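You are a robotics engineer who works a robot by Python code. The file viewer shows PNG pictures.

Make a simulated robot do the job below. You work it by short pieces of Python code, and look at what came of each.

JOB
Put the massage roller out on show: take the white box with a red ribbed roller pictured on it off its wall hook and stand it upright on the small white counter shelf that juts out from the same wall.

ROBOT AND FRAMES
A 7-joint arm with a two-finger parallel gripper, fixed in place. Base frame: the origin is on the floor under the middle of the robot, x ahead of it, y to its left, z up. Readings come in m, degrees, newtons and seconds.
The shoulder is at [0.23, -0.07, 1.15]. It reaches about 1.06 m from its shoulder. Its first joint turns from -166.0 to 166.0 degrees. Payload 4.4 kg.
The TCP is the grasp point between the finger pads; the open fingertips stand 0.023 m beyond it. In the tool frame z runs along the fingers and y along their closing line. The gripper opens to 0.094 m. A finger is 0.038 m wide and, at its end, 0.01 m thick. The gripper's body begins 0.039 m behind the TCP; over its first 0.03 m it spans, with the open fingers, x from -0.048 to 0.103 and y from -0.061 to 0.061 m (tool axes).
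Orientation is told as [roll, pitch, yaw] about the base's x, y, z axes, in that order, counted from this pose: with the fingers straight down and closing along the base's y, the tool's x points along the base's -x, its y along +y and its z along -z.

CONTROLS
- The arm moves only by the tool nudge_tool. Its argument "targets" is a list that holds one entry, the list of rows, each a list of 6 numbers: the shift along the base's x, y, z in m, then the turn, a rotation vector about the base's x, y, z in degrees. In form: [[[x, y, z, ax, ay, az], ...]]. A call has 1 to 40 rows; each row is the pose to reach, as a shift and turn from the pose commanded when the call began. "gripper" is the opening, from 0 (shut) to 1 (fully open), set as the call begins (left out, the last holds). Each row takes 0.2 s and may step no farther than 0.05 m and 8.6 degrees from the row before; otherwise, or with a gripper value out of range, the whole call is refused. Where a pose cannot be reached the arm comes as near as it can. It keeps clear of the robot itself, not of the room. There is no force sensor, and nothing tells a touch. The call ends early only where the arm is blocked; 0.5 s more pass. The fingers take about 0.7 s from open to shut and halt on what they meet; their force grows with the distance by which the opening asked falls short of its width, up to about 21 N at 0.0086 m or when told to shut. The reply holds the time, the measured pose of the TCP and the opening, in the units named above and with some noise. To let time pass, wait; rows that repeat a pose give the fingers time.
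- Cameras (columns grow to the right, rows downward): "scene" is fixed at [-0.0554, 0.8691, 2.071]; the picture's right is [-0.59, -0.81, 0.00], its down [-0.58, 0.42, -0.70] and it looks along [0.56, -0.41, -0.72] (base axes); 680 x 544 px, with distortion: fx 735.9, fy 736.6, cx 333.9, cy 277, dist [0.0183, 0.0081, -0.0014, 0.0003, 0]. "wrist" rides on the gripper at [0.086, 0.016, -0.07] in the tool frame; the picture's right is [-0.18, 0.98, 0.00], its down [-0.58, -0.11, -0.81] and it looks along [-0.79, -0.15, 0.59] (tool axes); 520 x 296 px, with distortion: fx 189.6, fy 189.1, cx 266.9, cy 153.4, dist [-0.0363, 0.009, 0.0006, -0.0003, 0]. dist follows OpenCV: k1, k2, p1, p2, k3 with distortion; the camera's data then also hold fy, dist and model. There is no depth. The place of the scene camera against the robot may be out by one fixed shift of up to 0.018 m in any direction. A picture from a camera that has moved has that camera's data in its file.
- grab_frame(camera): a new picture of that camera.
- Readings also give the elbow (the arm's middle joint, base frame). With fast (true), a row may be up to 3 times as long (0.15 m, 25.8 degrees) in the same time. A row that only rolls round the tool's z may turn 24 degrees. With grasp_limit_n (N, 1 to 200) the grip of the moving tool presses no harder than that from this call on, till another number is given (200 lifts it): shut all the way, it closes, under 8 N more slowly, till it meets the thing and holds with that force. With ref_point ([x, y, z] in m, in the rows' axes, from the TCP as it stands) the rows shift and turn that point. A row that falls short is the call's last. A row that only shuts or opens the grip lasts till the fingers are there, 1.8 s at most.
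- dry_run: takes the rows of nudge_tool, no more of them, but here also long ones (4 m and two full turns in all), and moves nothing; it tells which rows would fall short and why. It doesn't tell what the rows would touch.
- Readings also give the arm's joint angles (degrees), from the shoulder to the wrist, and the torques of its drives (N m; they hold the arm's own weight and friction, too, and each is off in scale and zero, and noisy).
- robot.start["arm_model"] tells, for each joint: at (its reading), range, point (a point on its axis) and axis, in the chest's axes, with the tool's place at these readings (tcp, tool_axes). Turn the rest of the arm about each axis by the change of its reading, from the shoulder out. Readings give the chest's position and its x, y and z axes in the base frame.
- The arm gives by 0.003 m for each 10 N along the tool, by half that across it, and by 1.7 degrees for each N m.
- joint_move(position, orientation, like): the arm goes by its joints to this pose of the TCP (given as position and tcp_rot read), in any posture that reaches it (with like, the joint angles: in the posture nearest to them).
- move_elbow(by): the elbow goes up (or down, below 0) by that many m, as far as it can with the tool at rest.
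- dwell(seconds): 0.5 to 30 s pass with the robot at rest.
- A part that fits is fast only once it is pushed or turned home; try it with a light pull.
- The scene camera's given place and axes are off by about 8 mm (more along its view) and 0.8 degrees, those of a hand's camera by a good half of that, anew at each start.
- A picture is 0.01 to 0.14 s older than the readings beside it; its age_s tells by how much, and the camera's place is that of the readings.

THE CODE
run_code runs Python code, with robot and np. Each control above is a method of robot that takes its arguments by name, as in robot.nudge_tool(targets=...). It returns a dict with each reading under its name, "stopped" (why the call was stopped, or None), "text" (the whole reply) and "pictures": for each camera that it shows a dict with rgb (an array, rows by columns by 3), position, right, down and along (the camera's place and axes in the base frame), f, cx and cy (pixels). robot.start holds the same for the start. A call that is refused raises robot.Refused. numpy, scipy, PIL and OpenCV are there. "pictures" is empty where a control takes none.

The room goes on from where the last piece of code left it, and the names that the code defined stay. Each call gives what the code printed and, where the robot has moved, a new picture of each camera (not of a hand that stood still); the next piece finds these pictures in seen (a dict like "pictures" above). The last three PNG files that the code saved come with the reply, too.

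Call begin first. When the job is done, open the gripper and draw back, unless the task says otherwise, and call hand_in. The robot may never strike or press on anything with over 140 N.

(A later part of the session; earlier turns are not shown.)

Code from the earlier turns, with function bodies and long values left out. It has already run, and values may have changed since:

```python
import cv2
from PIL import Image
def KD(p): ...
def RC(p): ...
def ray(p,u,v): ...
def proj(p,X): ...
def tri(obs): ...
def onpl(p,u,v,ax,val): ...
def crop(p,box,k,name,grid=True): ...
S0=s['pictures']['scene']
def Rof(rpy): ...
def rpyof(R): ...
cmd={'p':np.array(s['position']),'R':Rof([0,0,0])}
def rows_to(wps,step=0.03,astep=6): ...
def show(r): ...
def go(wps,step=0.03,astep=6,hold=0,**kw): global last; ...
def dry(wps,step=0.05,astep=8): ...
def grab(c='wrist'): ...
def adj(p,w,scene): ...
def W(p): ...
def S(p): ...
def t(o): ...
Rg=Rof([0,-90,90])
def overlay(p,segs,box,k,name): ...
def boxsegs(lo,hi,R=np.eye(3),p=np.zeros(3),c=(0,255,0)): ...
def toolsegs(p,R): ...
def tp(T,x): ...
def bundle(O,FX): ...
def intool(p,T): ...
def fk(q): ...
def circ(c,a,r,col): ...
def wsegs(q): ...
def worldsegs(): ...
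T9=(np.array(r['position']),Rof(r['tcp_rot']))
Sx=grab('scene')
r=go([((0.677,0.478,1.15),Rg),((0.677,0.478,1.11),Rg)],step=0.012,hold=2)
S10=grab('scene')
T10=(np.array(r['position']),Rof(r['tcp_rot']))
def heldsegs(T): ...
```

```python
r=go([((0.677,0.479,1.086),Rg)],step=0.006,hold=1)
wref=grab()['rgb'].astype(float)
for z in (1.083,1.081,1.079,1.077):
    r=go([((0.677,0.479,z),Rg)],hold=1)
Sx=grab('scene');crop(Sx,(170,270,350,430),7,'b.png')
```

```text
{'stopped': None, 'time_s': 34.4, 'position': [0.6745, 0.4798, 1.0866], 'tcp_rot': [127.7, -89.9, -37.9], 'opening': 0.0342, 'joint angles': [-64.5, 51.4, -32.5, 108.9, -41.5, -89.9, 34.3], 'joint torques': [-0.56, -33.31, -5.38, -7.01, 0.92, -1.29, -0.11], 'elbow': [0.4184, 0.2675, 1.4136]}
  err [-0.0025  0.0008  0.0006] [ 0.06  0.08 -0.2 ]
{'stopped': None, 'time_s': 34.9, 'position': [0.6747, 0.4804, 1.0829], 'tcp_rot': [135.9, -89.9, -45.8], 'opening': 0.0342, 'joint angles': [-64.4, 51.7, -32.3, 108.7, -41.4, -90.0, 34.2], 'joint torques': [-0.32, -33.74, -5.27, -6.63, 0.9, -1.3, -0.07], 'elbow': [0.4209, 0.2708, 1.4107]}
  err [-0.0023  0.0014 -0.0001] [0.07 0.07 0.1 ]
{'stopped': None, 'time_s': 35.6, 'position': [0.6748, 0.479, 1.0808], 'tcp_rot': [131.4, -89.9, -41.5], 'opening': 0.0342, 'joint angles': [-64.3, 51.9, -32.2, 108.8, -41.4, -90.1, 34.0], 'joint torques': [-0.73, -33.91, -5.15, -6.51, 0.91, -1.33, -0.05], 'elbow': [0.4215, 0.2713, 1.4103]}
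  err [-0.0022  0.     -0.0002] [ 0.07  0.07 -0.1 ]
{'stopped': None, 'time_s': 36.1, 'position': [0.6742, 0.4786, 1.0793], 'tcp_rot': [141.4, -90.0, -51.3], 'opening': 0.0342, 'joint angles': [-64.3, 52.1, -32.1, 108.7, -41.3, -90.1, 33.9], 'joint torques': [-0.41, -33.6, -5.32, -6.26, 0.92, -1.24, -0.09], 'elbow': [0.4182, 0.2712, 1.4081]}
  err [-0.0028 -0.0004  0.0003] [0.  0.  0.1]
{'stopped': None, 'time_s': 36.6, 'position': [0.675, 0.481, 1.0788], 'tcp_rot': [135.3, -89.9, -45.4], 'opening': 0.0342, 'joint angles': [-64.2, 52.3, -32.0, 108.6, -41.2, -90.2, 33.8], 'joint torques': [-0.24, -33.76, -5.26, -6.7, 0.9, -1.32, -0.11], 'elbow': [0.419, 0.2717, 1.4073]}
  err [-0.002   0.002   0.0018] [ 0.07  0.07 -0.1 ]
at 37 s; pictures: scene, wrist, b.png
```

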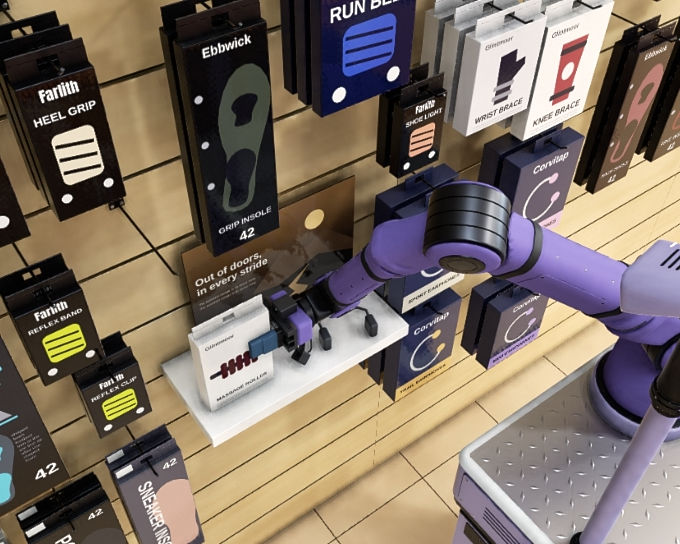

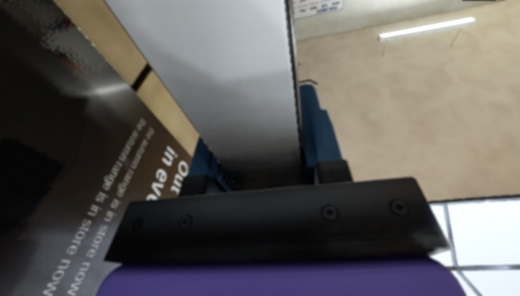

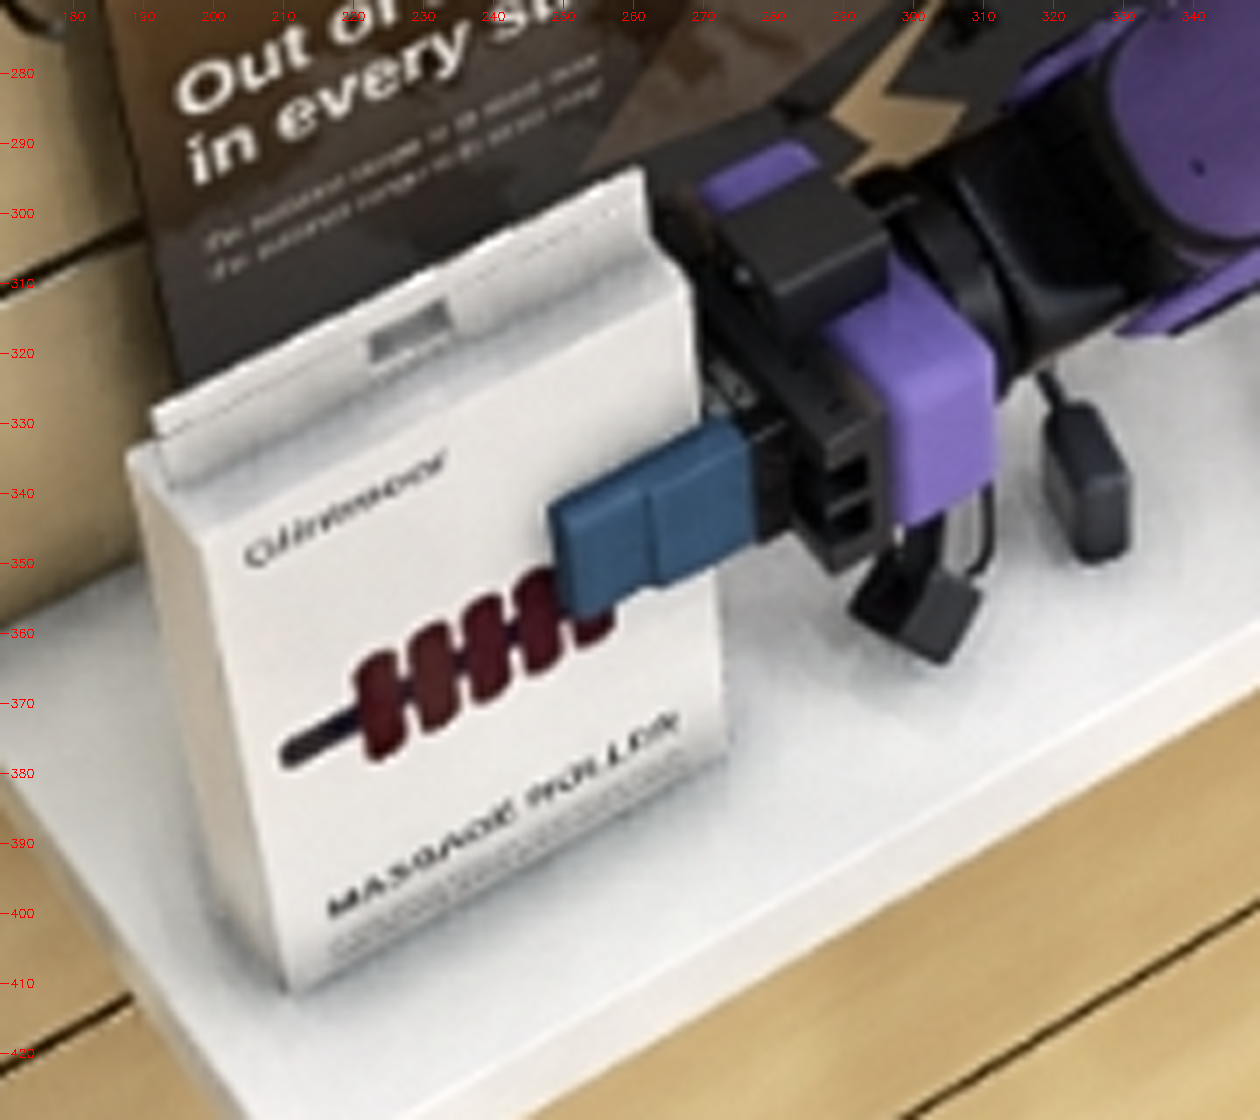

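```python
for z in (1.0755,1.074,1.0725,1.071,1.0695):
    r=go([((0.677,0.479,z),Rg)],hold=2)
    tq=r['joint torques']
    if tq[5]>-0.95 or tq[1]>-32: break
Sx=grab('scene');crop(Sx,(170,270,350,430),7,'b.png')
```

```text
{'stopped': None, 'time_s': 37.3, 'position': [0.6743, 0.4796, 1.0772], 'tcp_rot': [-140.2, -89.9, -129.9], 'opening': 0.0342, 'joint angles': [-64.2, 52.3, -32.0, 108.7, -41.2, -90.3, 33.6], 'joint torques': [-0.85, -32.72, -5.07, -5.62, 0.54, -1.03, 0.01], 'elbow': [0.419, 0.2717, 1.4073]}
  err [-0.0027  0.0006  0.0017] [ 0.08 -0.06 -0.1 ]
{'stopped': None, 'time_s': 38.2, 'position': [0.6745, 0.4796, 1.0771], 'tcp_rot': [148.5, -89.9, -58.7], 'opening': 0.0342, 'joint angles': [-64.1, 52.4, -32.0, 108.6, -41.3, -90.3, 33.7], 'joint torques': [-1.09, -27.31, -3.91, -4.69, 0.31, 0.16, -0.16], 'elbow': [0.4211, 0.2741, 1.4066]}
  err [-0.0025  0.0006  0.0031] [ 0.09  0.05 -0.2 ]
at 38 s; pictures: scene, wrist, b.png
```

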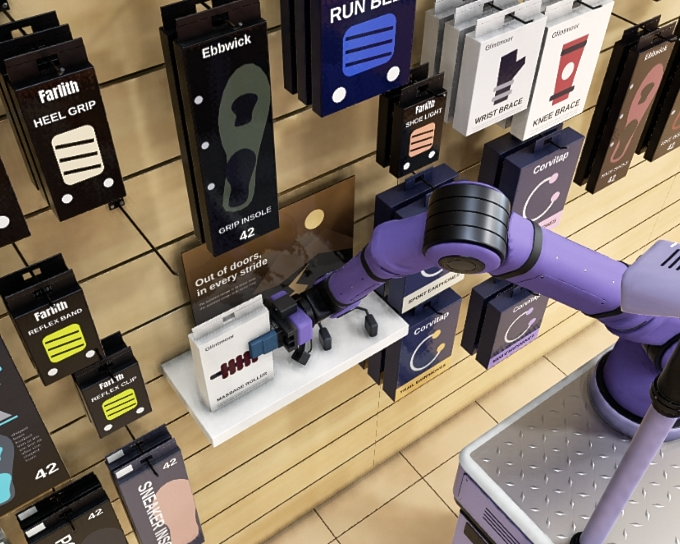

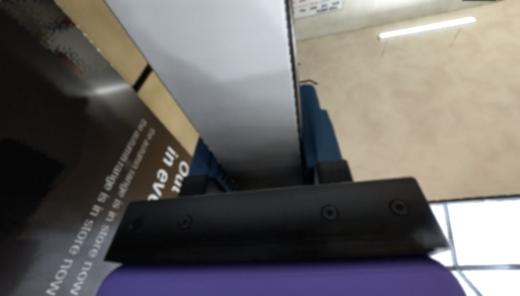

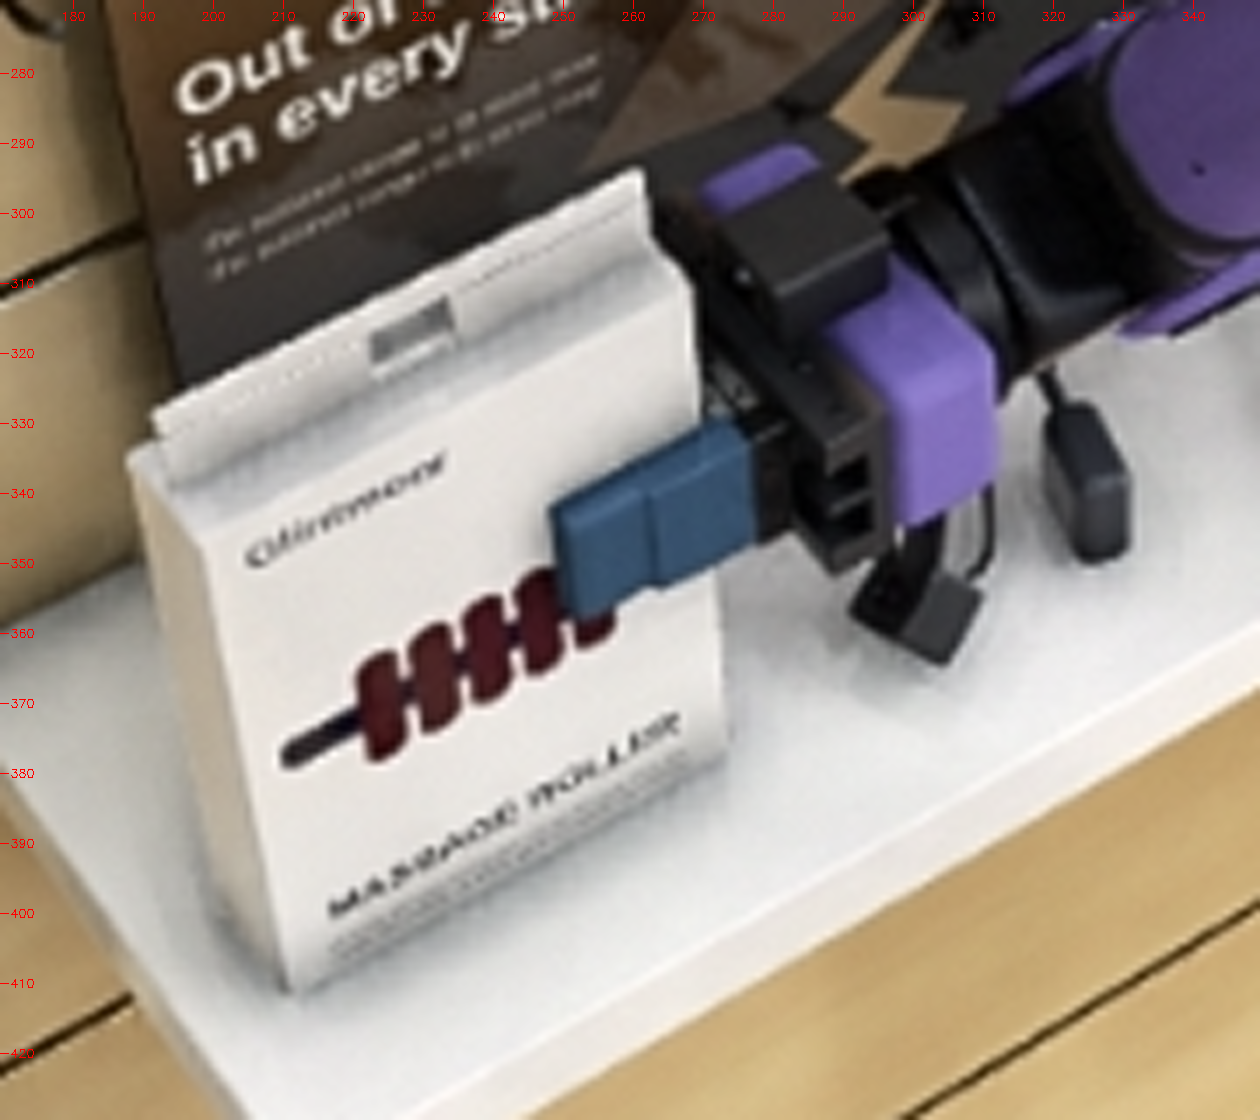

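```python
r=go([((0.677,0.479,1.076),Rg)],hold=1)
r=go([(cmd['p'],Rg)],hold=3,gripper=0.45)
r=go([(cmd['p'],Rg)],hold=3,gripper=0.7)
r=go([(cmd['p'],Rg)],hold=3,gripper=1.0)
Sx=grab('scene');crop(Sx,(170,270,350,430),7,'b.png')
```

```text
{'stopped': None, 'time_s': 38.7, 'position': [0.6748, 0.4796, 1.0772], 'tcp_rot': [111.1, -89.8, -21.2], 'opening': 0.0342, 'joint angles': [-64.0, 52.3, -31.9, 108.6, -41.3, -90.2, 33.8], 'joint torques': [0.06, -31.04, -5.28, -5.85, 0.58, -0.66, -0.14], 'elbow': [0.4211, 0.2741, 1.4066]}
  err [-0.0022  0.0006  0.0012] [ 0.07  0.19 -0.1 ]
{'stopped': None, 'time_s': 40.2, 'position': [0.6753, 0.479, 1.0765], 'tcp_rot': [100.2, -89.9, -10.4], 'opening': 0.0422, 'joint angles': [-64.0, 52.3, -31.8, 108.7, -41.4, -90.3, 33.8], 'joint torques': [-0.72, -32.15, -5.19, -6.22, 0.71, -0.96, -0.11], 'elbow': [0.4211, 0.2741, 1.4066]}
  err [-0.0017  0.      0.0005] [ 0.02  0.1  -0.2 ]
{'stopped': None, 'time_s': 41.4, 'position': [0.6754, 0.4795, 1.0769], 'tcp_rot': [90.7, -89.7, -0.7], 'opening': 0.0656, 'joint angles': [-64.0, 52.3, -31.8, 108.6, -41.4, -90.1, 33.9], 'joint torques': [-0.46, -32.4, -5.09, -6.09, 0.62, -1.02, -0.09], 'elbow': [0.4222, 0.2723, 1.4048]}
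  err [-0.0016  0.0005  0.0009] [0.  0.3 0. ]
{'stopped': None, 'time_s': 42.8, 'position': [0.6753, 0.4786, 1.0766], 'tcp_rot': [83.5, -89.7, 6.5], 'opening': 0.0939, 'joint angles': [-64.0, 52.2, -31.8, 108.7, -41.5, -90.2, 33.9], 'joint torques': [-0.6, -32.57, -5.2, -5.98, 0.66, -1.02, -0.07], 'elbow': [0.4222, 0.2723, 1.4048]}
  err [-0.0017 -0.0004  0.0006] [-0.03  0.3  -0.  ]
at 43 s; pictures: scene, wrist, b.png
```

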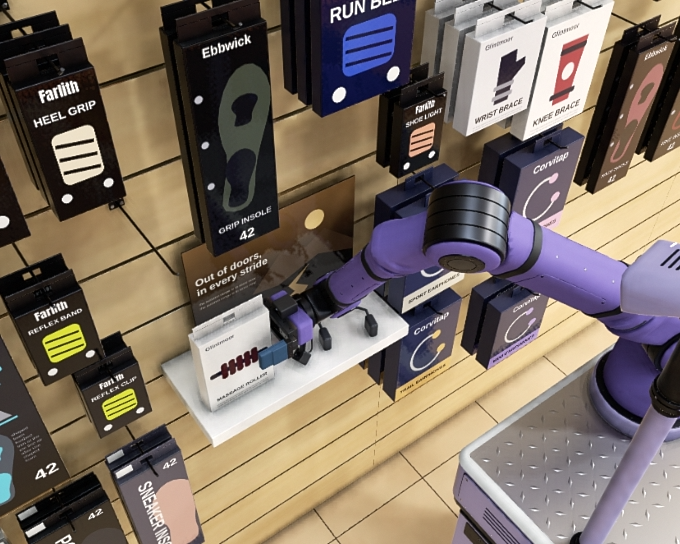

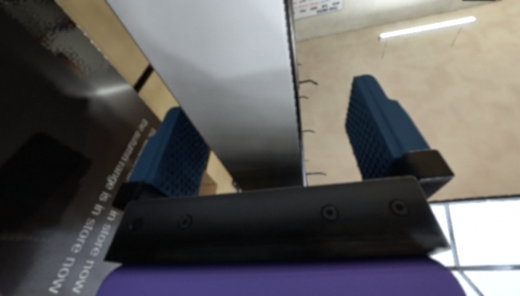

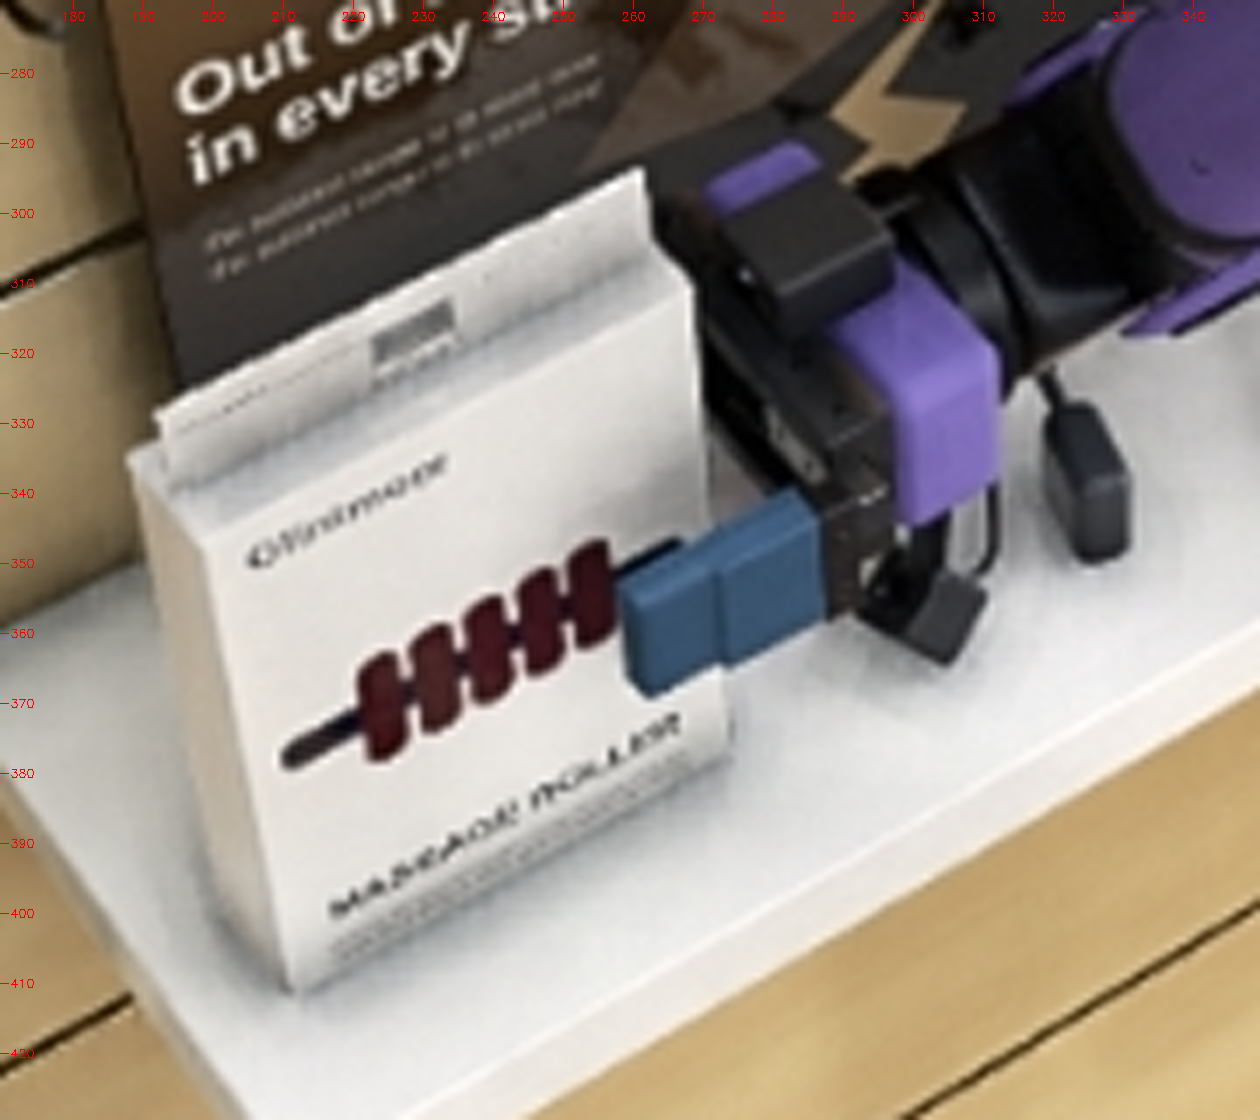

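```python
r=go([((0.677,0.472,1.11),Rg),((0.677,0.465,1.225),Rg)],step=0.015,hold=1)
r=go([((0.58,0.465,1.23),Rg),((0.47,0.47,1.27),Rg)],step=0.025,hold=1)
r=go([((0.44,0.42,1.36),Rof([0,-45,55])),((0.44,0.32,1.42),Rof([0,0,25]))],step=0.025,astep=5,hold=1)
robot.dwell(seconds=2)
Sx=grab('scene');crop(Sx,(120,230,430,460),4,'b.png',False)
d=np.abs(cv2.GaussianBlur(Sx['rgb'],(5,5),0).astype(int)-cv2.GaussianBlur(S0['rgb'],(5,5),0)).max(2)
Image.fromarray(np.clip(d*3,0,255).astype(np.uint8)).save('a.png')
```

```text
{'stopped': None, 'time_s': 45.4, 'position': [0.6754, 0.466, 1.2256], 'tcp_rot': [81.6, -89.8, 8.1], 'opening': 0.0939, 'joint angles': [-67.3, 37.2, -37.5, 109.9, -49.5, -82.0, 43.4], 'joint torques': [-0.5, -27.75, -4.2, -8.21, 0.88, -0.93, -0.1], 'elbow': [0.3719, 0.2052, 1.5021]}
  err [-0.0016  0.001   0.0006] [-0.03  0.2  -0.3 ]
{'stopped': None, 'time_s': 47.8, 'position': [0.4647, 0.4701, 1.2715], 'tcp_rot': [82.6, -89.8, 7.3], 'opening': 0.0939, 'joint angles': [-87.4, 17.9, -34.4, 130.3, -38.3, -67.6, 29.3], 'joint torques': [-0.14, -18.74, -2.1, -8.44, 0.49, -1.16, -0.04], 'elbow': [0.2623, 0.1059, 1.5856]}
  err [-0.0053  0.0001  0.0015] [-0.03  0.2  -0.1 ]
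{'stopped': None, 'time_s': 54.9, 'position': [0.4376, 0.3208, 1.4204], 'tcp_rot': [0.2, 0.1, 25.0], 'opening': 0.0939, 'joint angles': [-52.2, -2.0, 9.5, 100.4, 0.4, 81.6, 36.6], 'joint torques': [-0.66, -13.44, 0.37, -11.66, -0.08, -0.09, -0.07], 'elbow': [0.2396, -0.0448, 1.6169]}
  err [-0.0024  0.0008  0.0004] [ 0.14  0.18 -0.  ]
at 57 s; pictures: scene, wrist, b.png, a.png
```

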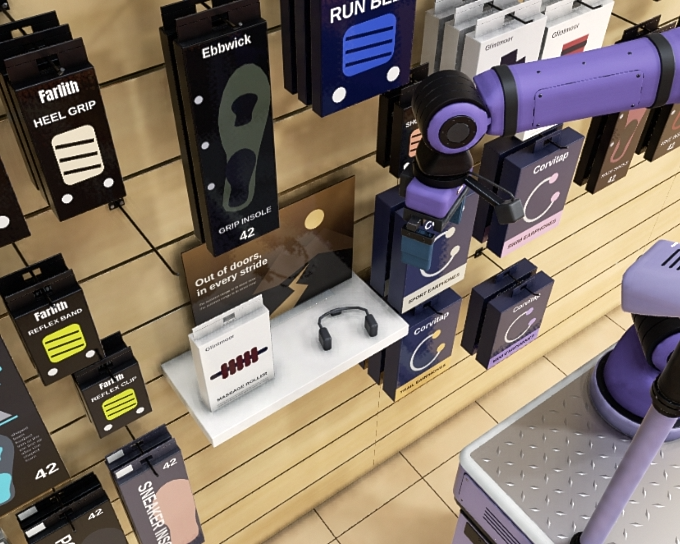

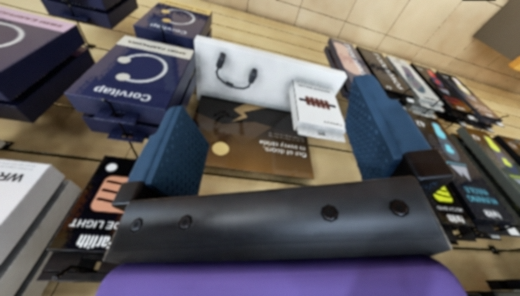

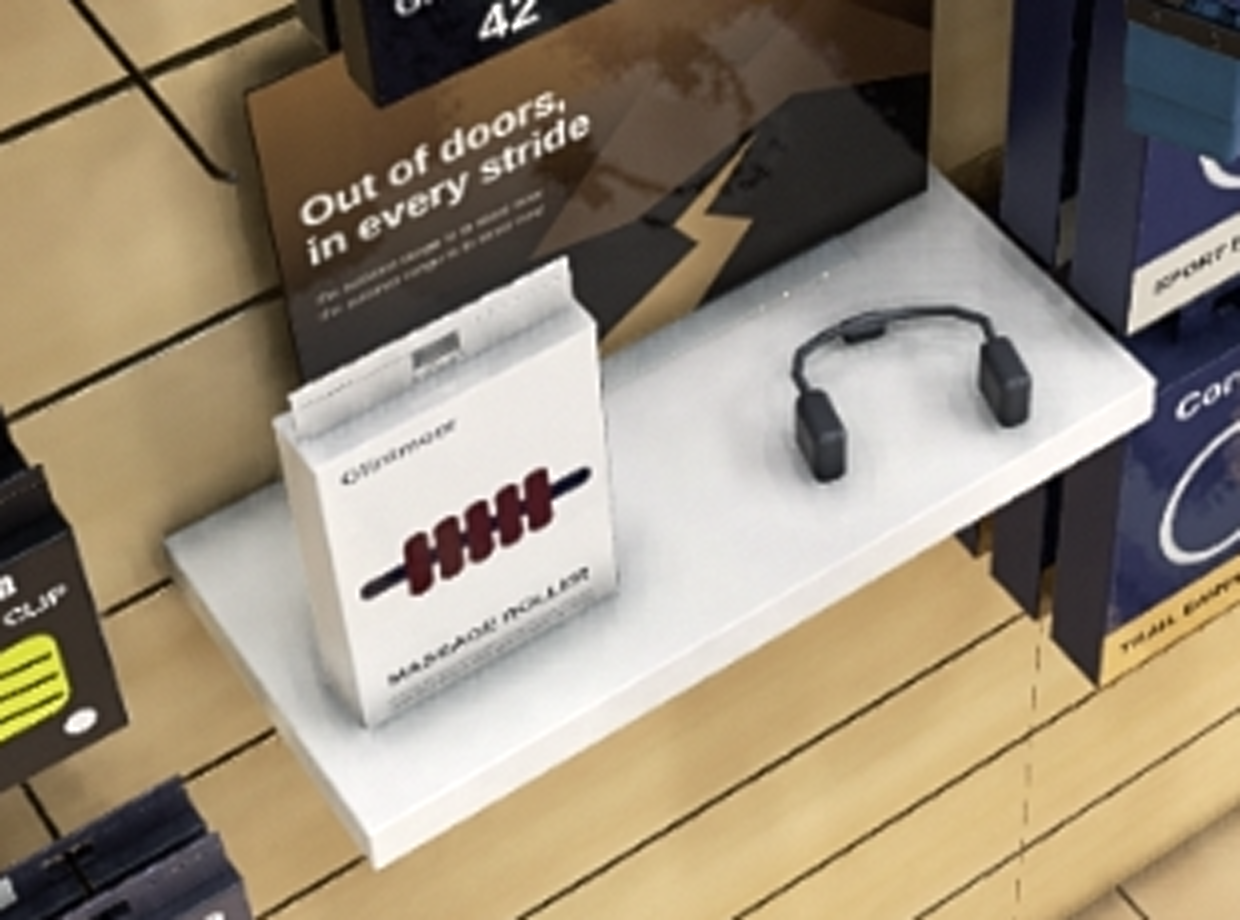

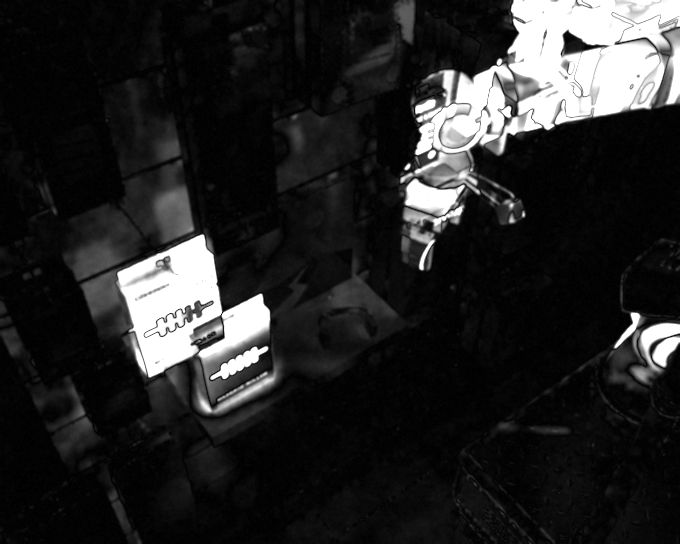

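Request:
hand_in()

```text
Handed in.
```

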